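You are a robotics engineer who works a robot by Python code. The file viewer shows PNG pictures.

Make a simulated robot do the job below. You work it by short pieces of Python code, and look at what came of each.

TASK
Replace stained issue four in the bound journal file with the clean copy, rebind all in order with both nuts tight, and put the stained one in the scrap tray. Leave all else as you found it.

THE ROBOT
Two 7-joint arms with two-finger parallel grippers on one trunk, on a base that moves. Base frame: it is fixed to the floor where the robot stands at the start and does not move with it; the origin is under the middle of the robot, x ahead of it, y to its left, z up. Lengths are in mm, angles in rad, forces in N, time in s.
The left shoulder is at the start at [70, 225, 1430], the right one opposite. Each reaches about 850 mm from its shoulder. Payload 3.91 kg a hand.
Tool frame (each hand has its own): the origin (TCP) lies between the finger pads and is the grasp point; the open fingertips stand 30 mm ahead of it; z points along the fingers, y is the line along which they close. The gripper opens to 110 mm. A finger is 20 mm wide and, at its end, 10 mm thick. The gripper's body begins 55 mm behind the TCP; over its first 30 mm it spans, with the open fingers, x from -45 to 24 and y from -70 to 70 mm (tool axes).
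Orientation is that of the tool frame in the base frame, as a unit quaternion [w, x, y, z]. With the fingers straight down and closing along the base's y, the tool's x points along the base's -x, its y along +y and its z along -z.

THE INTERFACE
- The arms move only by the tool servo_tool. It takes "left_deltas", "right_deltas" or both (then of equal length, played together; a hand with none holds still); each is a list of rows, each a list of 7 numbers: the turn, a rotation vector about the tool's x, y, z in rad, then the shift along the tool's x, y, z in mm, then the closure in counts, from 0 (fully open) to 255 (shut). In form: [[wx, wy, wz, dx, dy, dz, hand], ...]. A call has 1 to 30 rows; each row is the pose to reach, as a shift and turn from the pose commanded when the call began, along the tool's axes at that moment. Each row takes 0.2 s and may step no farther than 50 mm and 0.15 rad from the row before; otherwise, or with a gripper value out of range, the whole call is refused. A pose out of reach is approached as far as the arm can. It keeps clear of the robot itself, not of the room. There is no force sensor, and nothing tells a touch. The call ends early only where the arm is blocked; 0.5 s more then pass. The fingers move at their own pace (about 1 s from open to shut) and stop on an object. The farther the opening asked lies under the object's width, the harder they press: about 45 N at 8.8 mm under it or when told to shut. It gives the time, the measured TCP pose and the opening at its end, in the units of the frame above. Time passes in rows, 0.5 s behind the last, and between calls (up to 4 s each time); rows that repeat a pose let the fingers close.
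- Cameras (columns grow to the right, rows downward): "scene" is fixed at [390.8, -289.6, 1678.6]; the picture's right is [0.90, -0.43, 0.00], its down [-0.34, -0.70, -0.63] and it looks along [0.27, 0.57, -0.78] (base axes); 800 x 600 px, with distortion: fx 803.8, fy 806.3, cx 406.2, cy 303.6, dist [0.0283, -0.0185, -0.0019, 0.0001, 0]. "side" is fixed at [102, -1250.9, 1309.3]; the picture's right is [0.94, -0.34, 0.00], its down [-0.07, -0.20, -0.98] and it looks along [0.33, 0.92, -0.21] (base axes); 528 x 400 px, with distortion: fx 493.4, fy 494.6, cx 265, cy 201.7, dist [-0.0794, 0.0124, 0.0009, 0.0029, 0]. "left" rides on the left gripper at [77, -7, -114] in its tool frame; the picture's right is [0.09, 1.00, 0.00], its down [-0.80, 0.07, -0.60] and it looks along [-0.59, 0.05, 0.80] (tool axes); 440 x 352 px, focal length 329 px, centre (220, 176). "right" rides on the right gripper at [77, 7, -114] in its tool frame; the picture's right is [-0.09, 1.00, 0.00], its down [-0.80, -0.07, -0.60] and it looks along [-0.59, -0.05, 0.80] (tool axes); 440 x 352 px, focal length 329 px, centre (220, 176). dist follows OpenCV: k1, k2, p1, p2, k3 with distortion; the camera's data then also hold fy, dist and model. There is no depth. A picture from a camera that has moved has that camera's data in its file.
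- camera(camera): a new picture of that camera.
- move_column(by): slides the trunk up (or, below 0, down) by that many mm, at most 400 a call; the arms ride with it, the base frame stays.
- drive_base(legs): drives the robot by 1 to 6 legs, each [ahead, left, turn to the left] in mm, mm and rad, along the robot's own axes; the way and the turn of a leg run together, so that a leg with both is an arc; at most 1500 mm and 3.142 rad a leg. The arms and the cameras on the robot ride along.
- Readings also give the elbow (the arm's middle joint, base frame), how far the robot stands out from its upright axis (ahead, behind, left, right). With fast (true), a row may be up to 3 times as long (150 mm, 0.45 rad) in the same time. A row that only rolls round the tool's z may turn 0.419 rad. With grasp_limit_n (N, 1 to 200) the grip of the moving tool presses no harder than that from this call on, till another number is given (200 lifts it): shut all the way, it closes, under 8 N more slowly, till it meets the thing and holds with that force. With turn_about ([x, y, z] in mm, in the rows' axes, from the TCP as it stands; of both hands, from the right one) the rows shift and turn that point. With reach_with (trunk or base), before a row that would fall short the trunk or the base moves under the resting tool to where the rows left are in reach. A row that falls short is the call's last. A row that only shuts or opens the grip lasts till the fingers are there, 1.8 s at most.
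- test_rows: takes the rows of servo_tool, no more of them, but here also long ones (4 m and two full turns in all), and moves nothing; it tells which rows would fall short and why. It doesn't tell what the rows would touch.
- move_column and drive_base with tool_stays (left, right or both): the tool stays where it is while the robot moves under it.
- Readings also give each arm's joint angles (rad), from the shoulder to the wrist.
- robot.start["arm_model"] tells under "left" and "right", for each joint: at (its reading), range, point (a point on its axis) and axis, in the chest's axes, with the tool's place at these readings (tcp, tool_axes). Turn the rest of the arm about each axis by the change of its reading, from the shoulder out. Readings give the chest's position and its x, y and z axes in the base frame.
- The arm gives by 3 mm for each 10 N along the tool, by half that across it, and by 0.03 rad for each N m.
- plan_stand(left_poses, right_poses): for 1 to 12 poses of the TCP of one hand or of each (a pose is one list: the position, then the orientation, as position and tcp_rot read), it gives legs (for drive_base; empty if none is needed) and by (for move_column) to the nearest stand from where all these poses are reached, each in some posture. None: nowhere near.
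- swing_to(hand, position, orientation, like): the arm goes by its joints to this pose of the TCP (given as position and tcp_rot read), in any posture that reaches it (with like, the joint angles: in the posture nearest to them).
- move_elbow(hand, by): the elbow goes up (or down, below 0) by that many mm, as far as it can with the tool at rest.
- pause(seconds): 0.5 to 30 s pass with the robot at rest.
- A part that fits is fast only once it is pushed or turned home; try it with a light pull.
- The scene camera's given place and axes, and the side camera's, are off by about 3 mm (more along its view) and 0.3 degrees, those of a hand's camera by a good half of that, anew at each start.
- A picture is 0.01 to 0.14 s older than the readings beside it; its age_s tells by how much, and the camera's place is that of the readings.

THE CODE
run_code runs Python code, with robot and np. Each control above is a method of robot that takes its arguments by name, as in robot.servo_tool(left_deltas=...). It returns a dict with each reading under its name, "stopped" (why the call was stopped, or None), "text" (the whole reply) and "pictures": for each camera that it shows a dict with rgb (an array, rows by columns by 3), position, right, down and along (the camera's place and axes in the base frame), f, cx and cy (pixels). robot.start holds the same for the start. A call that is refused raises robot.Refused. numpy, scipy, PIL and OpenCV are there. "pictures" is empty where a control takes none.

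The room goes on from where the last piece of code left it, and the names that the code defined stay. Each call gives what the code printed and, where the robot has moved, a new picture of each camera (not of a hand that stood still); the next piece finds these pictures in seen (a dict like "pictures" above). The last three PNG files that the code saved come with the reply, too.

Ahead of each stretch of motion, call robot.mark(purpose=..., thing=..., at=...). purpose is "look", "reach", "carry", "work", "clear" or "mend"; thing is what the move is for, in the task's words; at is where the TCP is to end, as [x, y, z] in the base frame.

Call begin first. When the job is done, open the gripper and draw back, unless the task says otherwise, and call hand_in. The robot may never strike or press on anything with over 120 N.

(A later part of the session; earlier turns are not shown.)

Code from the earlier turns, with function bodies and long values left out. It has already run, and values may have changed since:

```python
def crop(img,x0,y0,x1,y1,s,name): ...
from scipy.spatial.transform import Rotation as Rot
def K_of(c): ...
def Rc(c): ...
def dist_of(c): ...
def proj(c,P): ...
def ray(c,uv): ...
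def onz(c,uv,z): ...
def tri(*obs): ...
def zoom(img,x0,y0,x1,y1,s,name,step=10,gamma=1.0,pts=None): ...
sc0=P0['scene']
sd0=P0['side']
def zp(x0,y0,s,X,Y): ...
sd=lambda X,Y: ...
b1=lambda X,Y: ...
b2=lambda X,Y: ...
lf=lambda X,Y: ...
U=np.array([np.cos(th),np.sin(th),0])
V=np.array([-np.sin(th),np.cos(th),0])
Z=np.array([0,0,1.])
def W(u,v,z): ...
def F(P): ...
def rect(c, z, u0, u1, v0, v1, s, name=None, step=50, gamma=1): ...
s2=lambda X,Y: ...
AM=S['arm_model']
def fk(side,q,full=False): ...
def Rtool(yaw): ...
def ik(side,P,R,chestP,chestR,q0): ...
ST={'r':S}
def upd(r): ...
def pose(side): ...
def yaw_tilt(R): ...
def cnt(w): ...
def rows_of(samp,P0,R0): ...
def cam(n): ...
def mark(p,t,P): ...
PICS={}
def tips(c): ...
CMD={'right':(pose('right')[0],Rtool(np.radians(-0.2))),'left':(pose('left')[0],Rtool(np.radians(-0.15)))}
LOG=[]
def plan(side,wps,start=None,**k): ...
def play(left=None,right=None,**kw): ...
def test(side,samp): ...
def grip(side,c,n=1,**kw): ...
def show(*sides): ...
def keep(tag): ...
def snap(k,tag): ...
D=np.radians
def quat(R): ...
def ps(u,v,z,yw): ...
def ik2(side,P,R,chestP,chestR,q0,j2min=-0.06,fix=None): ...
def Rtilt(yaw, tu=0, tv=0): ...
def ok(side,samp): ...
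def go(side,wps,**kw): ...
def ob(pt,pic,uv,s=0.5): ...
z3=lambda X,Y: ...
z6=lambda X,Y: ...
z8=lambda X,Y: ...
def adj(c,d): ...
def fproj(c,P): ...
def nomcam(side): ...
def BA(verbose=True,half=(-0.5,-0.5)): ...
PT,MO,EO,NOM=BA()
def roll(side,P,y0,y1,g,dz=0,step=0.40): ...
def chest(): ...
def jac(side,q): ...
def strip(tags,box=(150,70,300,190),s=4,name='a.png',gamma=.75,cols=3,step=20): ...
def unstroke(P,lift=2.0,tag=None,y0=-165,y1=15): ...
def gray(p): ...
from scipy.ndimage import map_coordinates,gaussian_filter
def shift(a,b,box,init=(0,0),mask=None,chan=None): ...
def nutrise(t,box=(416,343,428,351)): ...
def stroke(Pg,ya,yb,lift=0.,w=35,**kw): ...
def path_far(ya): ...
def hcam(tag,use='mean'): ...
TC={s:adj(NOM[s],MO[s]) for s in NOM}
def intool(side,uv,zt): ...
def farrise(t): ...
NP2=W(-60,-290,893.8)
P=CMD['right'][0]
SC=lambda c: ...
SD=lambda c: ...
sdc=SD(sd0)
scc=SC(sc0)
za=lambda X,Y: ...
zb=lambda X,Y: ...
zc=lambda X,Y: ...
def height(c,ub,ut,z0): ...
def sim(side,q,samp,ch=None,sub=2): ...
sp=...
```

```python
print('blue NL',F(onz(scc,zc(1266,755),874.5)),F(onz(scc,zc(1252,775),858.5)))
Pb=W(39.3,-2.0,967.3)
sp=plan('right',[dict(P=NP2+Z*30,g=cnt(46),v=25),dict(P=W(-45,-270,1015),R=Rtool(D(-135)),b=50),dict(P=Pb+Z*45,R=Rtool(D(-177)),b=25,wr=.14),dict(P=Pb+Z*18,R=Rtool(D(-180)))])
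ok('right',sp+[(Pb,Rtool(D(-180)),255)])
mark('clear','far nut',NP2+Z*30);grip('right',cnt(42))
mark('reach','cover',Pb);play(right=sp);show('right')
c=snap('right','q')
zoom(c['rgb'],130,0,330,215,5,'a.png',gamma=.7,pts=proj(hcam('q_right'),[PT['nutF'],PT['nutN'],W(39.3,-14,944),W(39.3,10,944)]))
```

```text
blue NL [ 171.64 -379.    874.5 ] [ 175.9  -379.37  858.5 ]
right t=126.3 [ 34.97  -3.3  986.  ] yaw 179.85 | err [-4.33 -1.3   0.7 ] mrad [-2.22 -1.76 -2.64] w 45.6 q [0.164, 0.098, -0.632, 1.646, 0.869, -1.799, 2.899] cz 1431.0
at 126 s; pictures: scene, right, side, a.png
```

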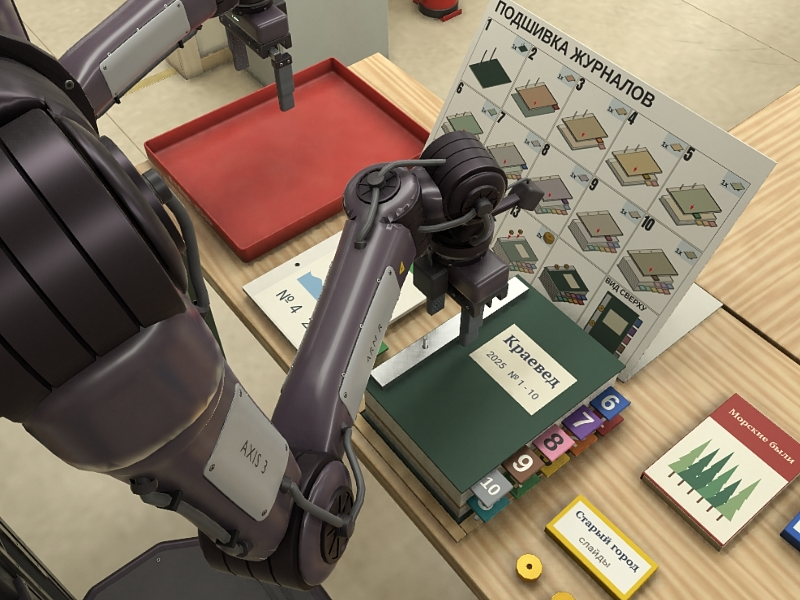

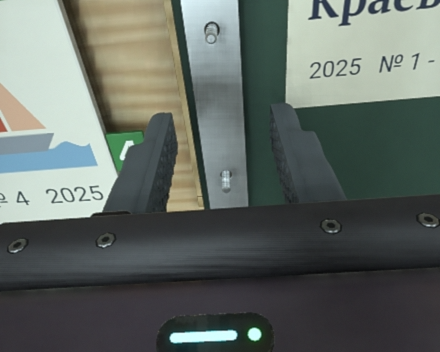

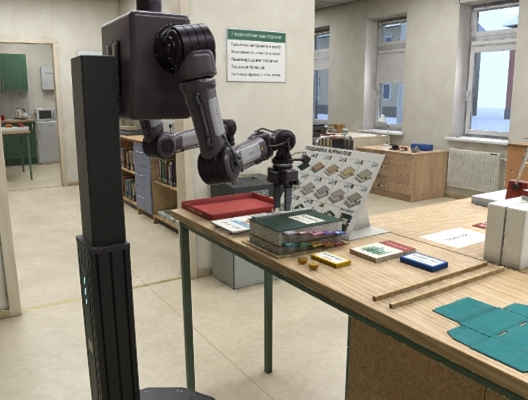

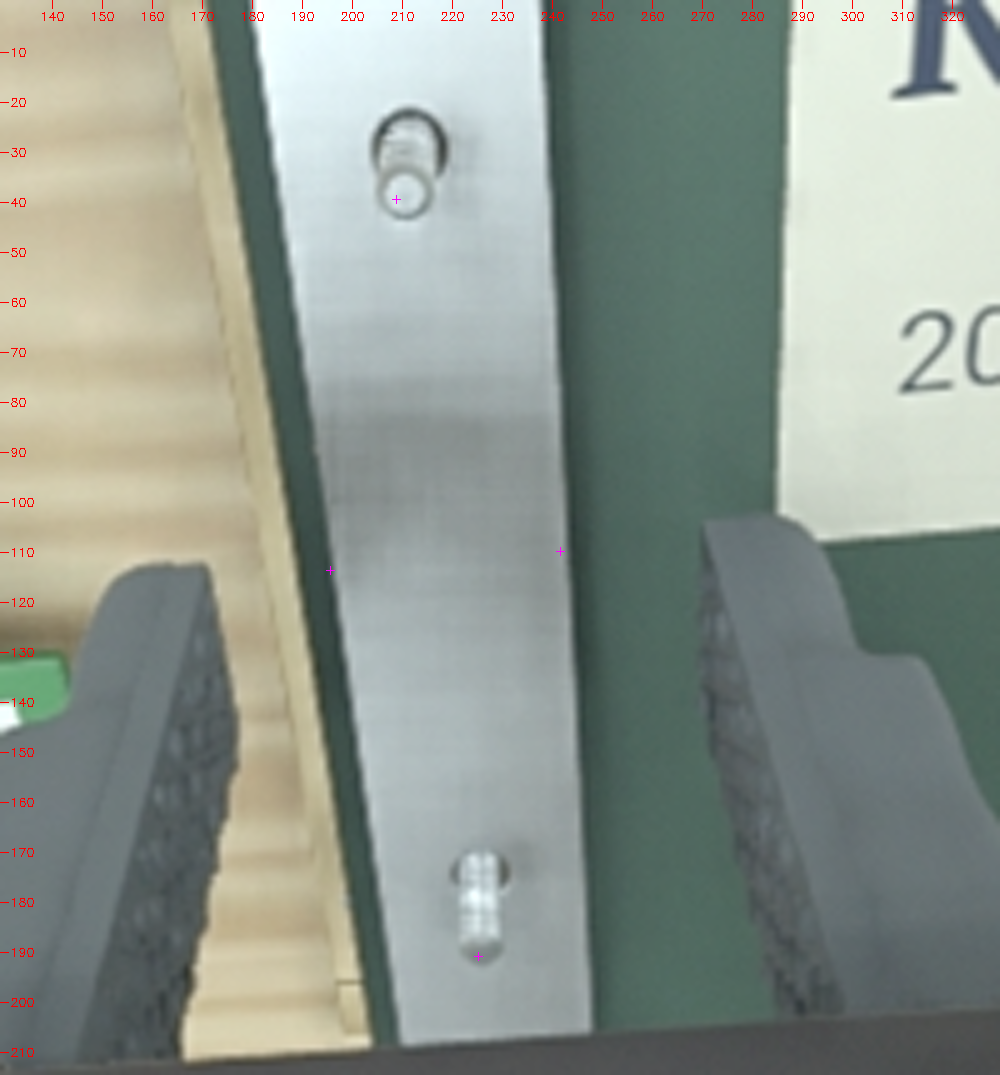

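```python
r=robot.camera(camera='right');print(r['text'])
def tcp_from_cam(c,side):
    n=NOM[side];Rt=Rc(c).T@np.array([n['right'],n['down'],n['along']]);return np.array(c['position'])-Rt@n['position'],Rt
def tcp_from_q(side,r):
    A=np.array(r['chest axes']).T;u_,_,vt=np.linalg.svd(A);A=u_@vt;T,R=fk(side,r[side+'_joint angles']);return np.array(r['chest position'])+A@T,A@R
print(F(tcp_from_cam(r['pictures']['right'],'right')[0]),F(tcp_from_cam(PICS['q_right'],'right')[0]),F(tcp_from_q('right',ST['r'])[0]),F(CMD['right'][0]))
for t,d,rr in LOG[-40:]:
    (Pc,Rc_),(Pm,Rm)=d['right'];e=Pm-Pc;e2=tcp_from_q('right',rr)[0]-Pc
    print(t,F(Pc).round(),np.array([e@U,e@V,e[2]]),np.array([e2@U,e2@V,e2[2]]),rr['robot x, y, heading'],rr['chest position'])
```

```text
taken
[ 36.97  -3.56 986.62] [ 36.97  -3.56 986.62] [ 33.06  -3.06 988.08] [ 39.3  -2.  985.3]
6.1 [  -2.   -1. 1022.] [ -9.82 -19.95   6.4 ] [-12.57 -21.26   7.07] [233.8, 11.3, 0.229] [237.0, 11.1, 1430.4]
11.9 [  -2.    0. 1002.] [-0.28 -1.83  0.  ] [-4.84 -2.43  2.51] [225.1, 175.7, 0.224] [227.8, 175.4, 1430.6]
13.3 [ -0.  -0. 980.] [-0.85 -2.07 -0.7 ] [-4.45 -2.82  1.5 ] [225.0, 175.7, 0.224] [227.7, 175.4, 1430.6]
14.5 [ -0.  -0. 980.] [-1.02 -2.34 -0.4 ] [-3.35 -3.81  0.71] [225.1, 175.7, 0.224] [229.5, 175.6, 1430.2]
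16.7 [ -0.  -0. 980.] [ 1.11 -0.28 -0.3 ] [-2.28 -3.21  1.44] [225.1, 175.7, 0.224] [230.1, 175.3, 1429.6]
17.8 [ -0.  -0. 980.] [-0.58  1.25  0.2 ] [-2.88  0.29  1.61] [225.0, 175.7, 0.224] [228.8, 177.5, 1430.2]
20.0 [ -0.  -0. 980.] [ 0.78 -0.81 -0.3 ] [-2.47  0.05  1.52] [225.0, 175.7, 0.224] [229.2, 177.5, 1430.2]
20.9 [ -0.  -0. 980.] [-0.02 -1.14  1.4 ] [-2.47 -1.46  1.72] [225.1, 175.7, 0.224] [229.1, 177.1, 1430.2]
23.1 [ -0.  -0. 982.] [-0.55 -1.22 -0.2 ] [-4.37 -2.1  -0.79] [225.1, 175.7, 0.224] [229.1, 176.0, 1429.1]
24.0 [ -0.  -0. 982.] [-1.31 -0.94 -0.2 ] [-4.36 -1.64  0.65] [225.0, 175.7, 0.224] [228.5, 176.0, 1429.2]
26.2 [ -0.  -0. 980.] [-0.88 -1.76  0.4 ] [-3.25 -1.95  1.32] [225.1, 175.7, 0.224] [228.7, 175.9, 1429.5]
27.1 [ -0.  -0. 980.] [ 0.04 -1.77  0.2 ] [-2.65 -2.52  0.57] [225.1, 175.7, 0.224] [228.9, 175.6, 1429.5]
29.3 [ -0.  -0. 982.] [-1.03 -1.52 -2.2 ] [-3.14 -3.43 -0.58] [225.0, 175.7, 0.224] [228.7, 175.7, 1429.7]
30.0 [ -0.  -0. 982.] [ 0.54 -1.37  0.2 ] [-3.76 -2.41  0.92] [225.1, 175.7, 0.224] [228.3, 175.9, 1430.3]
32.2 [ -0.  -0. 980.] [-0.48 -0.93  1.5 ] [-3.1  -1.55  1.81] [225.0, 175.7, 0.224] [228.6, 175.7, 1430.1]
32.9 [ -0.  -0. 980.] [-0.18 -1.82  1.5 ] [-2.79 -1.12  1.07] [225.1, 175.7, 0.224] [228.3, 176.9, 1429.2]
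35.1 [ -0.  -0. 982.] [-0.91 -1.44 -1.5 ] [-3.11 -1.22  1.4 ] [225.0, 175.7, 0.224] [228.3, 176.6, 1430.7]
40.6 [ -0.  -0. 983.] [-0.26 -1.29 -1.9 ] [-3.15 -2.32  0.22] [225.1, 175.7, 0.224] [230.1, 176.1, 1431.0]
46.3 [ -0.  -0. 984.] [-1.02 -2.34 -1.  ] [-3.16 -2.23  0.29] [225.0, 175.7, 0.224] [228.7, 176.6, 1430.0]
51.9 [ -0.  -0. 984.] [-1.12 -2.32 -1.1 ] [-3.73 -1.62 -0.35] [225.0, 175.6, 0.224] [229.8, 175.9, 1430.5]
57.6 [ -0.  -0. 984.] [-0.56 -2.14 -1.8 ] [-2.7  -2.4  -0.56] [225.0, 175.7, 0.224] [229.5, 176.3, 1430.2]
63.0 [ -0.  -0. 985.] [0.66 0.45 0.4 ] [-3.19  0.45  1.83] [225.1, 175.7, 0.224] [228.6, 177.3, 1429.3]
67.6 [ -60. -240.  892.] [ 0.19 -0.49  1.7 ] [-1.86 -1.3   2.21] [225.0, 175.7, 0.224] [228.6, 175.5, 1430.5]
68.6 [ -60. -240.  892.] [0.23 0.11 1.4 ] [-1.16 -0.73  2.32] [225.1, 175.7, 0.224] [228.7, 175.6, 1430.5]
72.1 [ 80.  -0. 998.] [ 0.72  0.81 -0.3 ] [-1.74  2.28  2.  ] [225.0, 175.7, 0.224] [228.9, 177.5, 1430.2]
72.9 [ 79.  -2. 980.] [0.53 0.54 0.6 ] [-2.2   1.06  2.2 ] [225.1, 175.7, 0.224] [229.0, 177.9, 1429.9]
76.0 [ 79.  -2. 980.] [0.66 0.2  1.  ] [-3.13  0.25  2.54] [225.1, 175.7, 0.224] [228.8, 176.5, 1429.5]
82.3 [ 79.  -2. 980.] [ 0.81 -0.04  0.43] [-3.18 -0.13  1.42] [225.0, 175.7, 0.224] [228.3, 176.9, 1429.8]
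88.6 [ 79.  -2. 981.] [ 0.07  0.34 -0.34] [-1.8  -0.07  1.27] [225.1, 175.7, 0.224] [229.9, 177.6, 1430.1]
94.6 [ 79.  -2. 981.] [0.41 0.46 0.39] [-1.32  0.03  1.92] [225.1, 175.8, 0.224] [229.6, 177.6, 1430.1]
100.4 [ 79.  -2. 982.] [ 0.18 -0.1   0.32] [-3.62 -1.13  1.88] [225.0, 175.7, 0.224] [228.3, 175.7, 1429.3]
106.5 [ 79.  -2. 982.] [ 0.59 -0.09 -0.25] [-2.23 -1.57  1.72] [225.0, 175.7, 0.224] [229.6, 175.7, 1430.2]
112.7 [ 79.  -2. 985.] [-0.6   0.09 -1.42] [-2.98 -1.81  0.17] [225.0, 175.6, 0.224] [229.3, 175.5, 1430.1]
118.2 [ 80.  -2. 985.] [-0.72 -1.25 -1.52] [-2.24 -2.11  1.62] [225.1, 175.7, 0.224] [229.8, 175.8, 1429.9]
119.0 [ 80.  -2. 989.] [ 0.17  1.21 -0.62] [-2.82 -1.86  0.79] [225.0, 175.7, 0.224] [229.7, 175.7, 1429.9]
122.9 [ -60. -290.  894.] [-0.55  0.57  0.  ] [-3.55  0.19  1.52] [225.0, 175.7, 0.224] [228.3, 175.1, 1430.3]
123.4 [ -60. -290.  894.] [-0.15  0.07 -0.5 ] [-3.03 -0.37  1.34] [225.0, 175.7, 0.224] [228.3, 175.2, 1430.3]
126.3 [ 39.  -2. 985.] [-4.33 -1.3   0.7 ] [-6.24 -1.06  2.78] [225.0, 175.7, 0.224] [228.2, 176.4, 1431.0]
at 126 s; pictures: none, as the robot has not moved
```

```python
keep('q2');c=snap('right','q3')
for t in('q_right','q2_right','q3_right'):
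    print(t,F(tcp_from_cam(PICS[t],'right')[0]),shift(PICS['q_right'],PICS[t],(198,15,225,48)),shift(PICS['q_right'],PICS[t],(215,165,236,196)))
zq=lambda X,Y:zp(130,0,5,X,Y)
for zt in(41,42,43):
    a=intool('right',zq(409,146),zt);b=intool('right',zq(480,874),zt);print(a,b,np.linalg.norm(a-b))
a=intool('right',zq(404,193),25.5);b=intool('right',zq(481,948),25.5);print(a,b,np.linalg.norm(a-b))
print('hole dia',np.linalg.norm(intool('right',zq(372,150),42)-intool('right',zq(448,146),42)),'post',np.linalg.norm(intool('right',zq(376,194),26.5)-intool('right',zq(433,191),26.5)))
```

```text
q_right [ 36.97  -3.56 986.62] (array([0., 0.]), 0.0) (array([0., 0.]), 0.0)
q2_right [ 36.97  -3.56 986.62] (array([0., 0.]), 0.6) (array([0.  , 0.01]), 0.6)
q3_right [ 36.97  -3.56 986.62] (array([ 0., -0.]), 0.6) (array([0.  , 0.01]), 0.6)
[43.09 -1.06 41.  ] [-37.    -1.01  41.  ] 80.09592281888116
[42.87 -1.1  42.  ] [-37.73  -1.06  42.  ] 80.60969155330028
[42.66 -1.14 43.  ] [-38.46  -1.1   43.  ] 81.12346028771935
[42.94 -1.15 25.5 ] [-35.68  -1.01  25.5 ] 78.61987429143123
hole dia 6.784914316031085 post 4.656559337741426
at 126 s; pictures: none, as the robot has not moved
```

```python
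Pb=W(40.5,-1.4,967.3)
play(right=plan('right',[dict(P=Pb,v=14,g=cnt(40))]));show('right');snap('right','r0')
grip('right',255);show('right');snap('right','r1')
mark('carry','cover',W(82,-208,906))
play(right=plan('right',[dict(P=Pb+Z*36,v=9)]));show('right');snap('right','r2')
strip(['r0_right','r1_right','r2_right'],box=(150,0,300,215),s=3)
```

```text
right t=127.2 [ 40.97  -1.84 967.6 ] yaw 179.85 | err [ 0.47 -0.44  0.3 ] mrad [-3.98  0.46 -2.64] w 39.5 q [0.164, 0.059, -0.616, 1.576, 0.93, -1.745, 2.82] cz 1430.9
right t=128.2 [ 40.85  -2.33 968.  ] yaw 179.85 | err [ 0.35 -0.93  0.7 ] mrad [-3.74  2.45 -2.64] w 23.5 q [0.164, 0.061, -0.618, 1.578, 0.93, -1.749, 2.822] cz 1430.1
right t=129.8 [  39.96   -2.22 1002.4 ] yaw 179.96 | err [-0.54 -0.82 -0.9 ] mrad [-1.53  4.21 -0.66] w 23.5 q [0.218, 0.131, -0.682, 1.662, 0.935, -1.869, 2.883] cz 1430.1
at 130 s; pictures: scene, right, side, a.png
```

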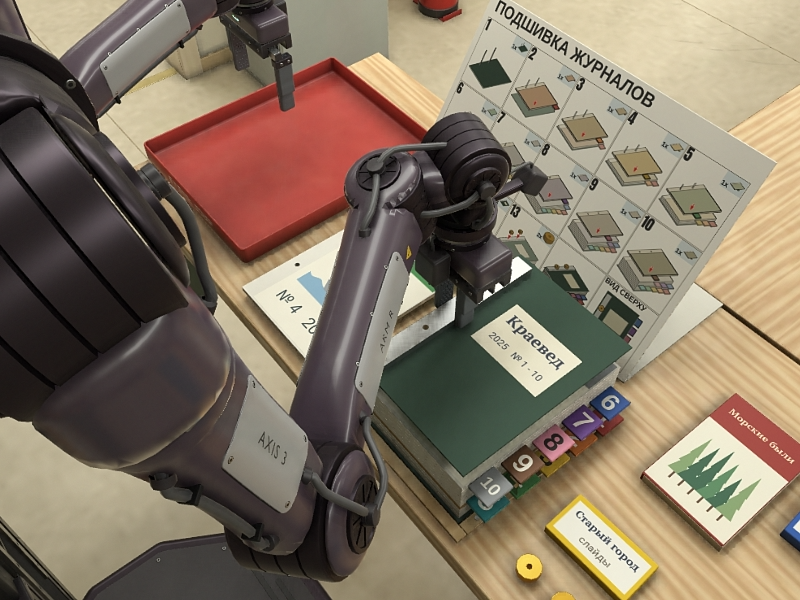

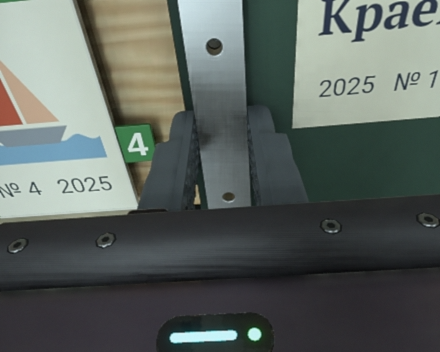

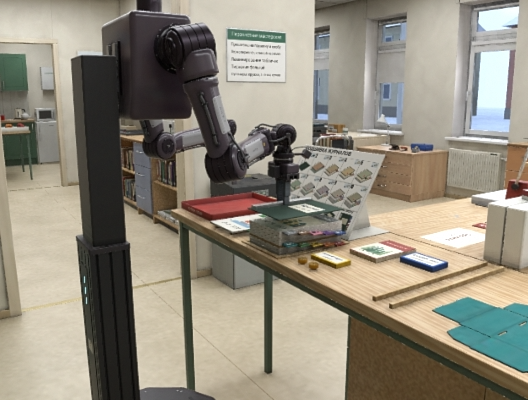

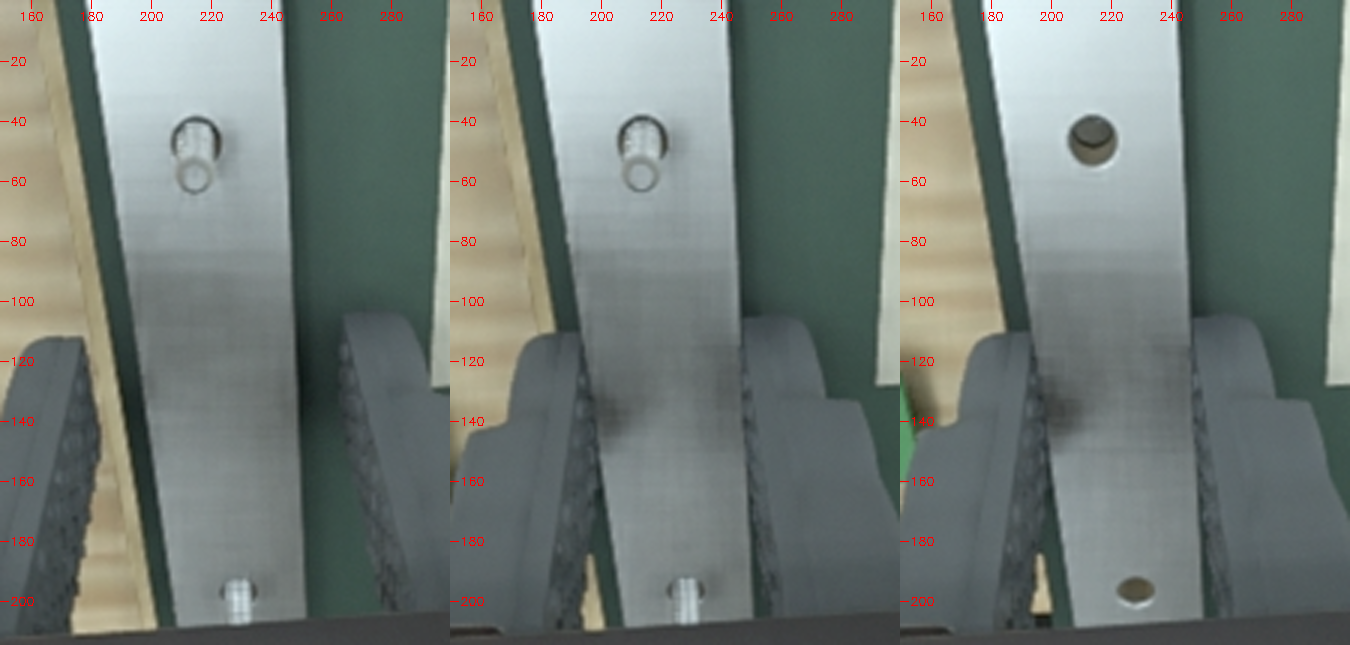

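```python
def onx(c,uv,x):
    o,d=ray(c,uv);return o+d*(x-o[0])/d[0]
for XY in((704,523),(790,517),(830,555),(860,655),(920,657),(998,820)): print(XY,onx(TC['right'],zq(*XY),10))
keep('r')
PC=W(84,-222,906.6);RC=Rtool(D(-177))
sp=plan('right',[dict(P=W(80,-224,1003),R=RC,b=25),dict(P=PC+Z*14,v=30)])
play(right=ok('right',sp));show('right');snap('right','s0');snap('side','s0')
```

```text
(704, 523) [10.   23.68 30.01]
(790, 517) [10.   31.69 29.79]
(830, 555) [10.   33.83 21.18]
(860, 655) [10.   32.87  2.79]
(920, 657) [10.   37.41  1.73]
(998, 820) [ 10.    37.48 -21.4 ]
right t=132.3 [  81.57 -222.52  919.  ] yaw -177.26 | err [-2.43 -0.52 -1.6 ] mrad [-0.71 -7.97 -4.63] w 23.5 q [0.206, -0.01, 0.108, 1.346, 0.787, -1.527, 2.199] cz 1430.2
at 132 s; pictures: scene, right, side
```

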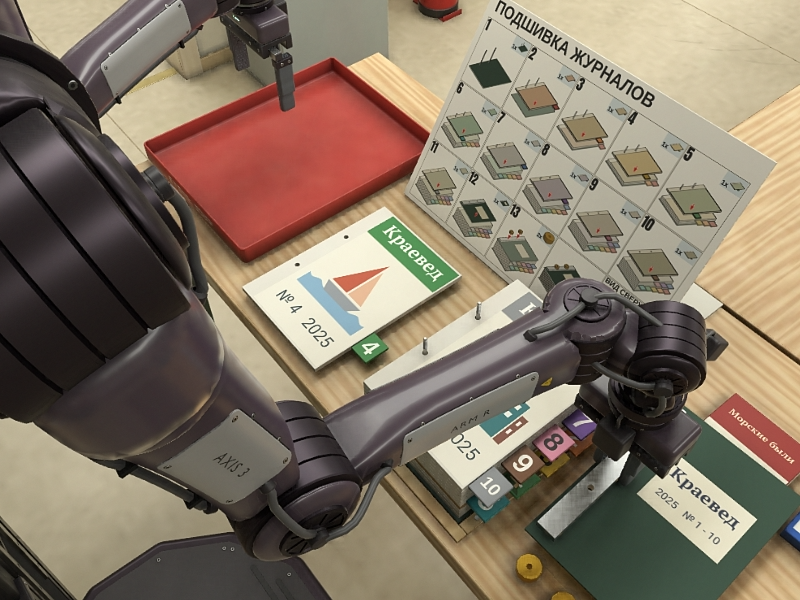

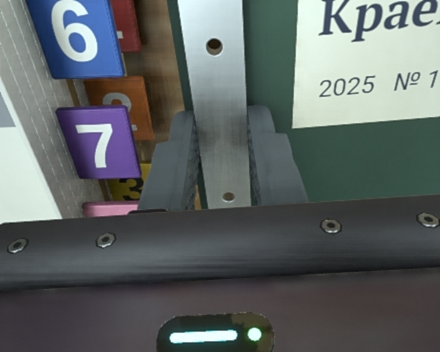

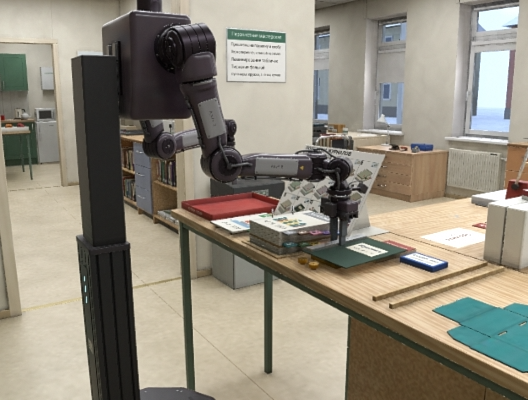

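```python
keep('s')
rect(SC(PICS['s_scene']),886.5,-100,240,-430,-170,3,'a.png',step=20)
zoom(PICS['s_right']['rgb'],0,0,200,215,5,'b.png',gamma=.8)
print(F(onz(scc,(528.7,566.3),875)))
```

```text
[ -60.94 -241.01  875.  ]
at 132 s; pictures: a.png, b.png
```

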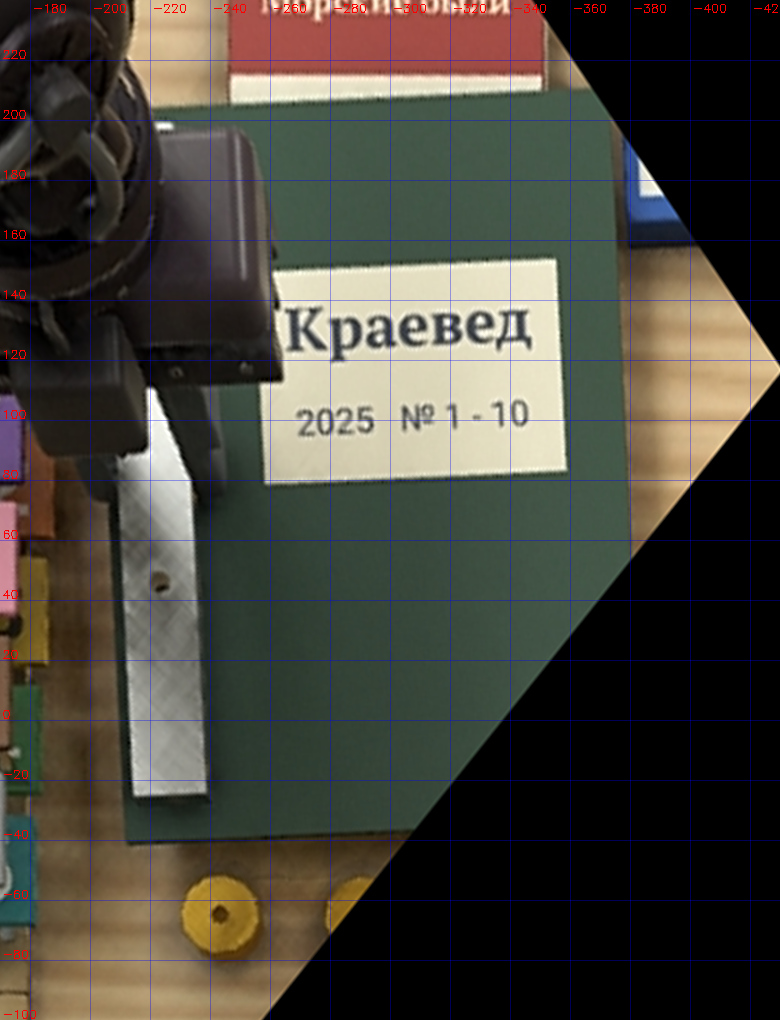

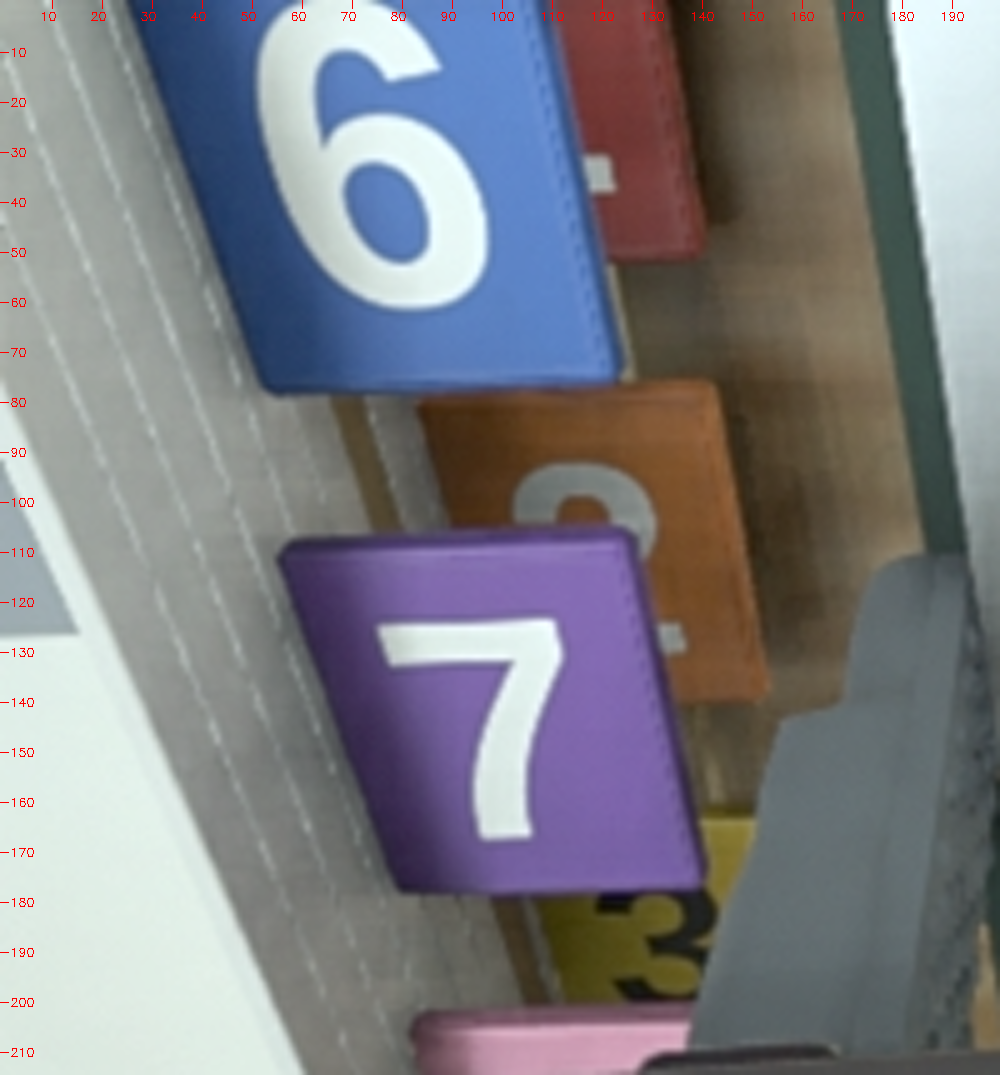

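```python
PC=W(85,-220,907.0)
play(right=plan('right',[dict(P=PC,v=8)]));show('right');snap('right','t0')
print(F(tcp_from_cam(PICS['t0_right'],'right')[0]))
```

```text
right t=133.1 [  84.67 -220.27  909.3 ] yaw -177.27 | err [-0.33 -0.27  2.3 ] mrad [-5.8   2.53 -4.63] w 23.5 q [0.225, -0.026, 0.122, 1.295, 0.775, -1.487, 2.201] cz 1430.3
[  84.72 -220.18  909.87]
at 133 s; pictures: scene, right, side
```

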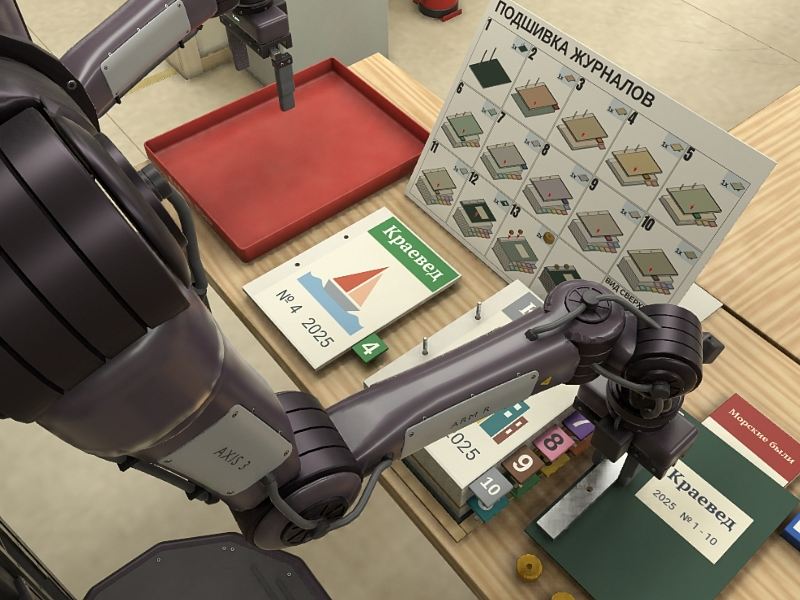

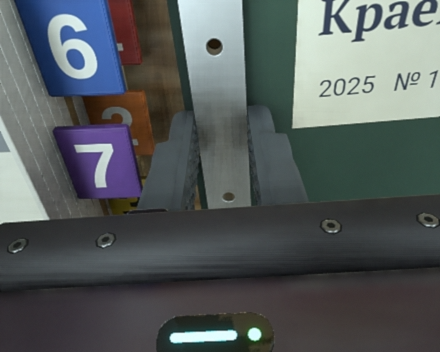

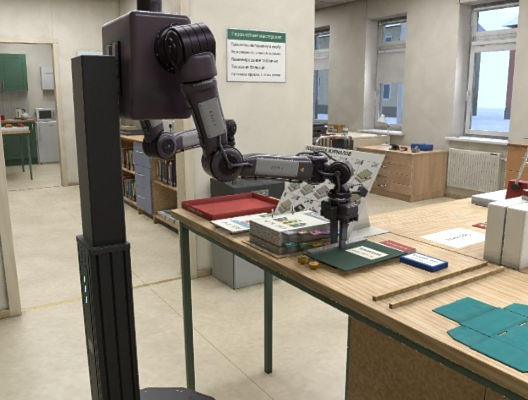

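```python
mark('clear','cover',PC+Z*60);grip('right',cnt(33))
TAB={k:-52.5+46*((10-k)%5) for k in range(1,11)}
RT=Rtool(D(-90))
Pa=W(TAB[10],-168,974)
sp=plan('right',[dict(P=PC+Z*30,v=25),dict(P=W(80,-220,1000),R=Rtool(D(-165)),b=25,g=cnt(48)),dict(P=Pa+Z*22,R=Rtool(D(-94)),b=12,wr=.14),dict(P=Pa,R=RT,v=20)])
mark('reach','issue 10',Pa-Z*18)
play(right=ok('right',sp));show('right');c=snap('right','u0')
zoom(c['rgb'],0,0,440,215,3,'a.png',gamma=.9,step=20)
```

```text
right t=137.0 [ -52.83 -168.07  973.8 ] yaw -90.01 | err [-0.33 -0.07 -0.2 ] mrad [-2.81  0.33 -0.26] w 48.5 q [-0.326, 0.059, -0.016, 2.021, 0.396, -1.7, 1.206] cz 1430.6
at 137 s; pictures: scene, right, side, a.png
```

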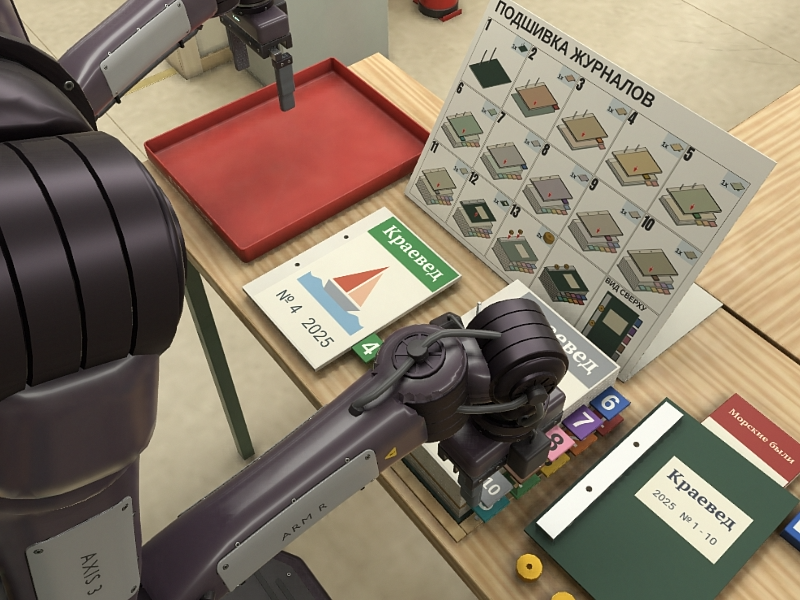

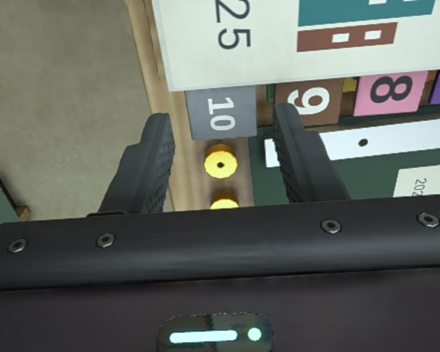

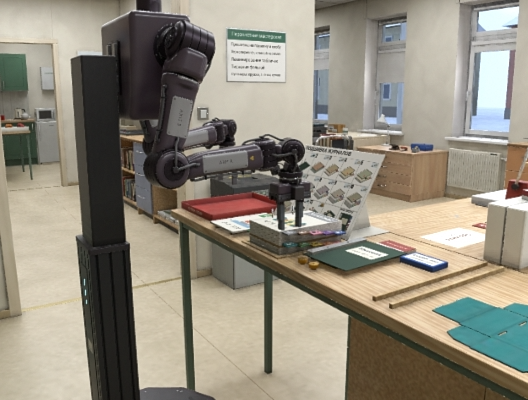

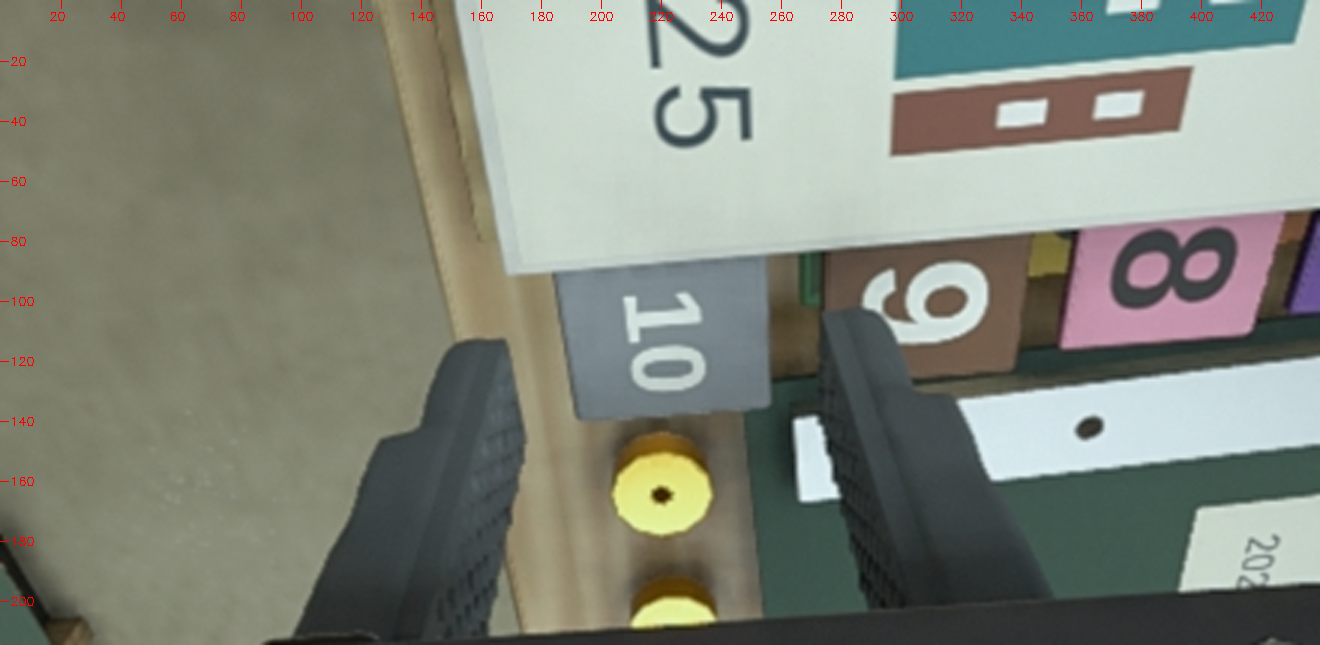

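```python
def edge(img,a,b,hw=3.0,n=None,trim=.12):
    a=np.array(a,float);b=np.array(b,float);L=np.linalg.norm(b-a);d=(b-a)/L;nr=np.array([-d[1],d[0]])
    n=n or max(6,int(L));ts=np.linspace(trim,1-trim,n);ss=np.arange(-hw,hw+.01,.1)
    I=img.astype(float);pts=[]
    PP=a+ts[:,None,None]*(b-a)+ss[None,:,None]*nr
    prof=np.stack([map_coordinates(I[...,k],[PP[...,1],PP[...,0]],order=3) for k in range(3)],-1)
    from scipy.ndimage import gaussian_filter1d
    g=np.linalg.norm(gaussian_filter1d(prof,5,axis=1,order=1),axis=2)
    for i in range(n):
        j=np.argmax(g[i]);lo,hi=max(0,j-10),min(len(ss),j+11);w=np.clip(g[i,lo:hi]-.5*g[i,j],0,None)
        pts.append((ts[i],(w*ss[lo:hi]).sum()/w.sum()))
    pts=np.array(pts);m=np.ones(n,bool)
    for it in range(3):
        p=np.polyfit(pts[m,0],pts[m,1],1);r=pts[:,1]-np.polyval(p,pts[:,0]);m=np.abs(r)<max(.25,2*np.std(r[m]))
    return a+nr*np.polyval(p,0),b+nr*np.polyval(p,1)
def inter(l1,l2):
    h=lambda l:np.cross(np.r_[l[0],1],np.r_[l[1],1]);p=np.cross(h(l1),h(l2));return p[:2]/p[2]
im=PICS['u0_right']['rgb']
E={'10n':(z3(556,272),z3(577,419)),'10f':(z3(765,258),z3(771,405)),'10o':(z3(577,419),z3(771,405)),
'9f':(z3(1031,237),z3(1016,372)),'8n':(z3(1078,233),z3(1060,347)),'8f':(z3(1283,215),z3(1252,335)),'8o':(z3(1060,348),z3(1252,335)),
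'edge':(z3(507,274),z3(1310,210)),'near':(z3(456,5),z3(507,274))}
EL={k:edge(im,*v) for k,v in E.items()}
dz={'10':2,'9':9,'8':16,'e':0,'n':0}
for z0 in(40,42,44):
    print('issue top at tool z',z0)
    for k,l in EL.items():
        d=dz['10'] if k.startswith('10') else dz[k[0]]
        print('  ',k,intool('right',l[0],z0+d)[:2],intool('right',l[1],z0+d)[:2])
```

```text
issue top at tool z 40
   10n [ 15.56 -18.03] [-12.45 -17.94]
   10f [14.96 17.58] [-12.61  17.58]
   10o [-13.23 -17.58] [-13.06  17.81]
   9f [11.88 63.14] [-13.54  63.03]
   8n [ 9.11 73.67] [-12.89  73.6 ]
   8f [  9.18 108.78] [-13.38 108.64]
   8o [-13.25  73.68] [-13.3  109.07]
   edge [ 16.54 -24.89] [ 16.33 102.78]
   near [ 56.23 -25.09] [ 16.74 -25.05]
issue top at tool z 42
   10n [ 14.77 -18.33] [-13.59 -18.24]
   10f [14.17 17.73] [-13.75  17.73]
   10o [-14.38 -17.88] [-14.2   17.96]
   9f [11.08 63.84] [-14.65  63.73]
   8n [ 8.32 74.46] [-13.94  74.39]
   8f [  8.39 109.99] [-14.44 109.85]
   8o [-14.3   74.47] [-14.35 110.28]
   edge [ 15.76 -25.28] [ 15.55 104.03]
   near [ 55.96 -25.48] [ 15.96 -25.45]
issue top at tool z 44
   10n [ 13.99 -18.64] [-14.73 -18.54]
   10f [13.38 17.88] [-14.89  17.88]
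   10o [-15.53 -18.18] [-15.35  18.12]
   9f [10.29 64.54] [-15.75  64.43]
   8n [ 7.53 75.26] [-14.99  75.18]
   8f [  7.59 111.19] [-15.49 111.05]
   8o [-15.35  75.27] [-15.41 111.49]
   edge [ 14.98 -25.68] [ 14.76 105.28]
   near [ 55.7  -25.88] [ 15.19 -25.85]
at 137 s; pictures: none, as the robot has not moved
```

```python
keep('u')
Pg=W(TAB[10]-0.2,-165.5,955.5)
play(right=plan('right',[dict(P=Pg,v=12,g=cnt(45))]));show('right');snap('right','u1')
grip('right',255);show('right');snap('right','u2');snap('scene','u2');snap('side','u2')
mark('carry','issue 10',W(-20,-418,900))
play(right=plan('right',[dict(P=Pg+Z*14,v=6)]));show('right');snap('right','u3');snap('scene','u3');snap('side','u3')
strip(['u1_right','u2_right','u3_right'],box=(140,0,440,215),s=2,cols=2,gamma=.9)
strip(['u2_side','u3_side'],box=(240,195,350,260),s=10,cols=1,name='b.png',step=10,gamma=.9)
```

```text
right t=138.1 [ -52.88 -165.69  955.2 ] yaw -90.01 | err [-0.18 -0.19 -0.3 ] mrad [-2.81  0.33 -0.26] w 45.4 q [-0.326, 0.038, -0.016, 1.97, 0.398, -1.644, 1.197] cz 1430.7
right t=139.1 [ -53.23 -165.4   955.2 ] yaw -90.01 | err [-0.53  0.1  -0.3 ] mrad [-4.38 -0.92 -0.26] w 35.3 q [-0.328, 0.038, -0.019, 1.972, 0.398, -1.642, 1.201] cz 1430.6
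right t=140.2 [ -52.68 -164.81  969.  ] yaw -90.09 | err [ 0.02  0.69 -0.5 ] mrad [ 2.81 -0.33 -1.5 ] w 35.3 q [-0.328, 0.052, -0.021, 2.009, 0.401, -1.686, 1.206] cz 1430.6
at 140 s; pictures: scene, right, side, a.png, b.png
```

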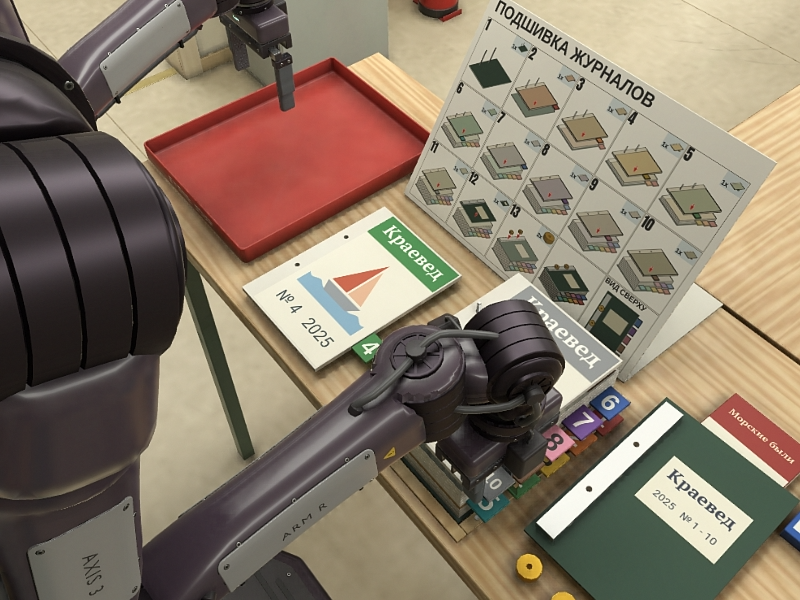

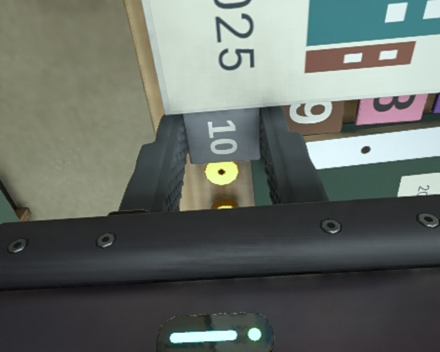

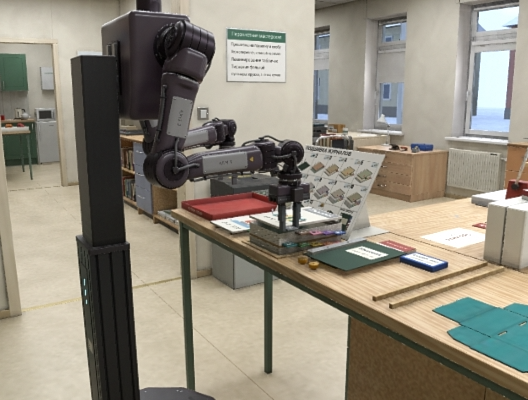

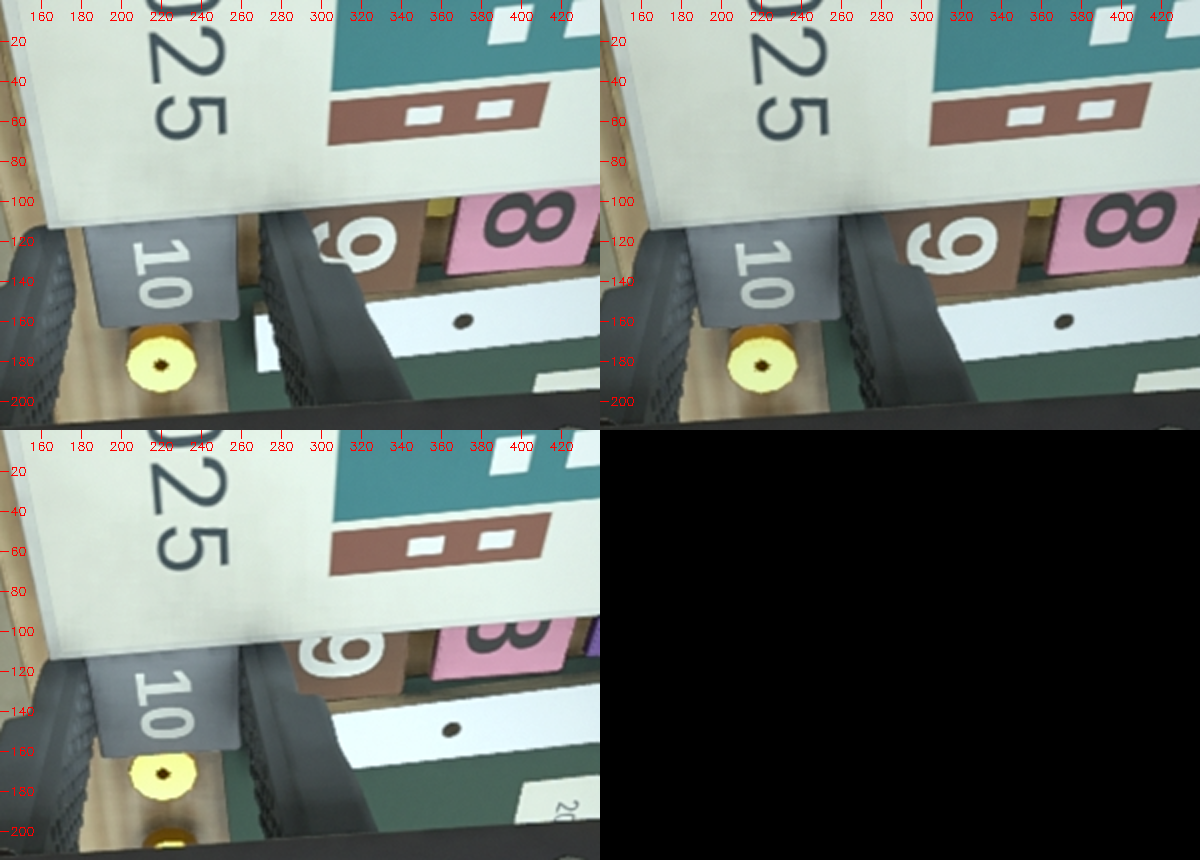

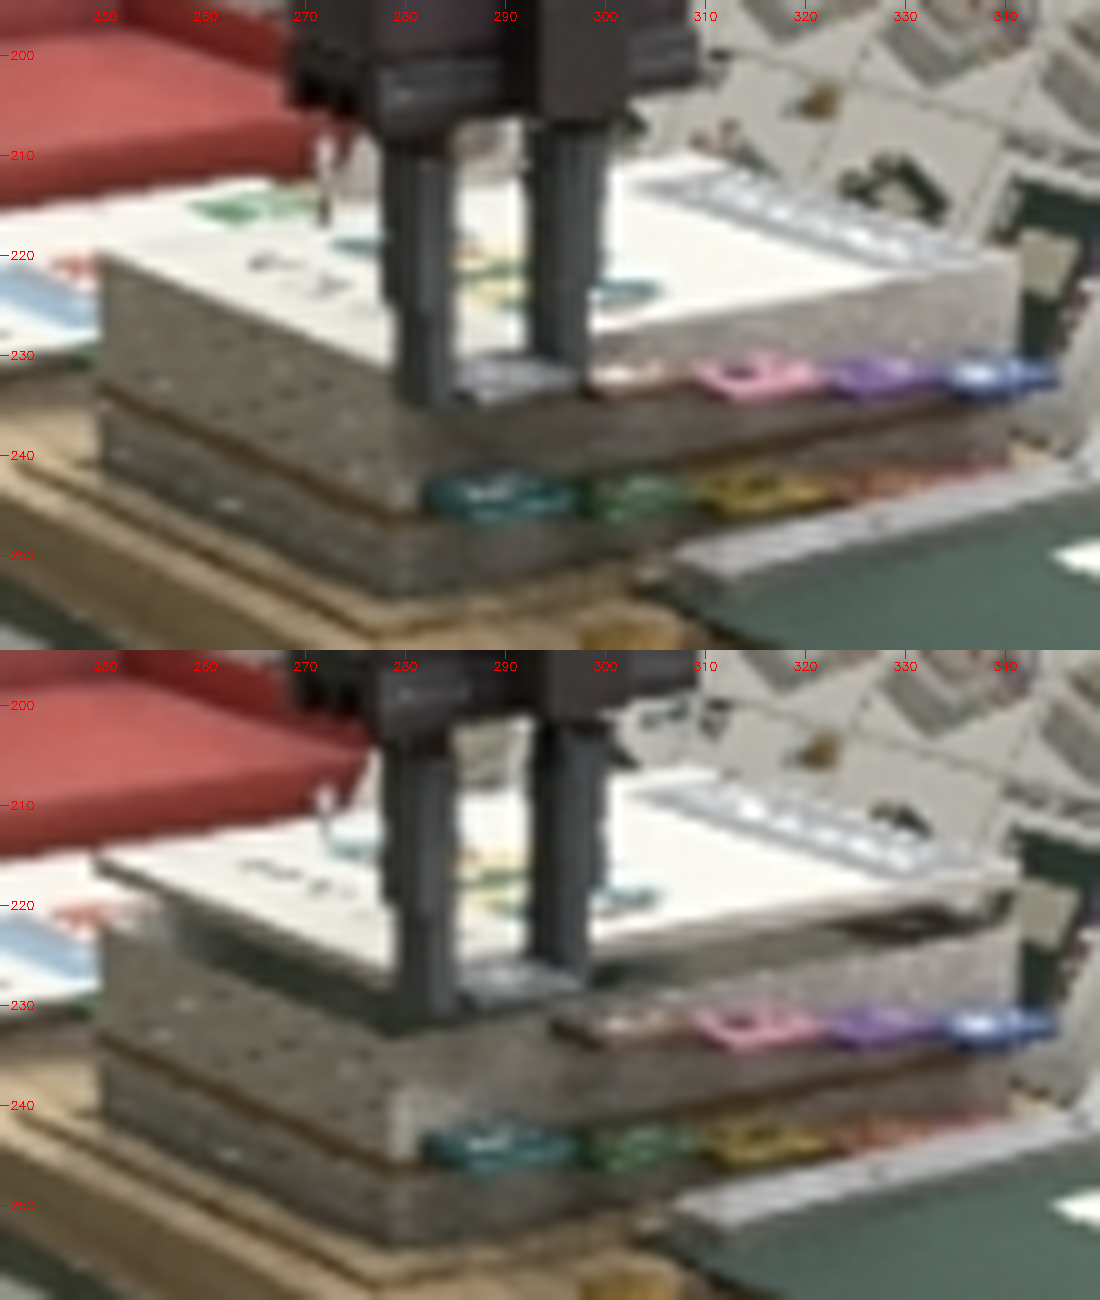

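```python
ROT=D(3)
PILE={10:(80,-319),9:(74,-319),8:(64,-306),7:(54,-304),6:(44,-304),5:(66,-304)}
def pile_pose(k,z0=907.3):
    cu,cv=PILE[k];a,b=TAB[k]-39.5,-95.5
    return W(cu+a*np.cos(ROT)-b*np.sin(ROT),cv+a*np.sin(ROT)+b*np.cos(ROT),z0+7*(10-k)),Rtool(D(-90)+ROT)
for k in PILE: print(k,F(pile_pose(k)[0]))
PP,RP=pile_pose(10)
top=Pg.copy();top[2]=1000
sp=plan('right',[dict(P=top-Z*4,v=12),dict(P=top+Z*6,b=6,v=20),dict(P=np.r_[PP[:2],1000],R=RP,b=45,v=36),dict(P=PP+Z*10,v=26)])
print(len(sp));play(right=ok('right',sp));show('right');snap('right','u4');snap('side','u4')
strip(['u3_right','u4_right'],box=(140,0,440,215),s=2,cols=2,gamma=.9)
strip(['u4_side'],box=(290,210,450,290),s=8,cols=1,name='b.png',step=10,gamma=.9)
print(shift(PICS['u3_right'],PICS['u4_right'],(300,30,420,80)),shift(PICS['u3_right'],PICS['u4_right'],(205,5,260,75)))
```

```text
10 [  -6.88 -419.18  907.3 ]
9 [  33.06 -416.78  914.3 ]
8 [  69.   -401.37  921.3 ]
7 [ 104.94 -396.96  928.3 ]
6 [ 140.87 -394.55  935.3 ]
5 [ -20.88 -404.18  942.3 ]
14
right t=144.0 [  -6.42 -419.08  916.8 ] yaw -87.31 | err [ 0.45  0.1  -0.5 ] mrad [ 1.54  1.28 -5.42] w 35.3 q [0.147, 0.106, 0.674, 1.363, 0.255, -1.541, 0.585] cz 1430.0
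(array([-0.12,  0.01]), 2.8) (array([-0.02,  0.06]), 2.6)
at 144 s; pictures: scene, right, side, a.png, b.png
```

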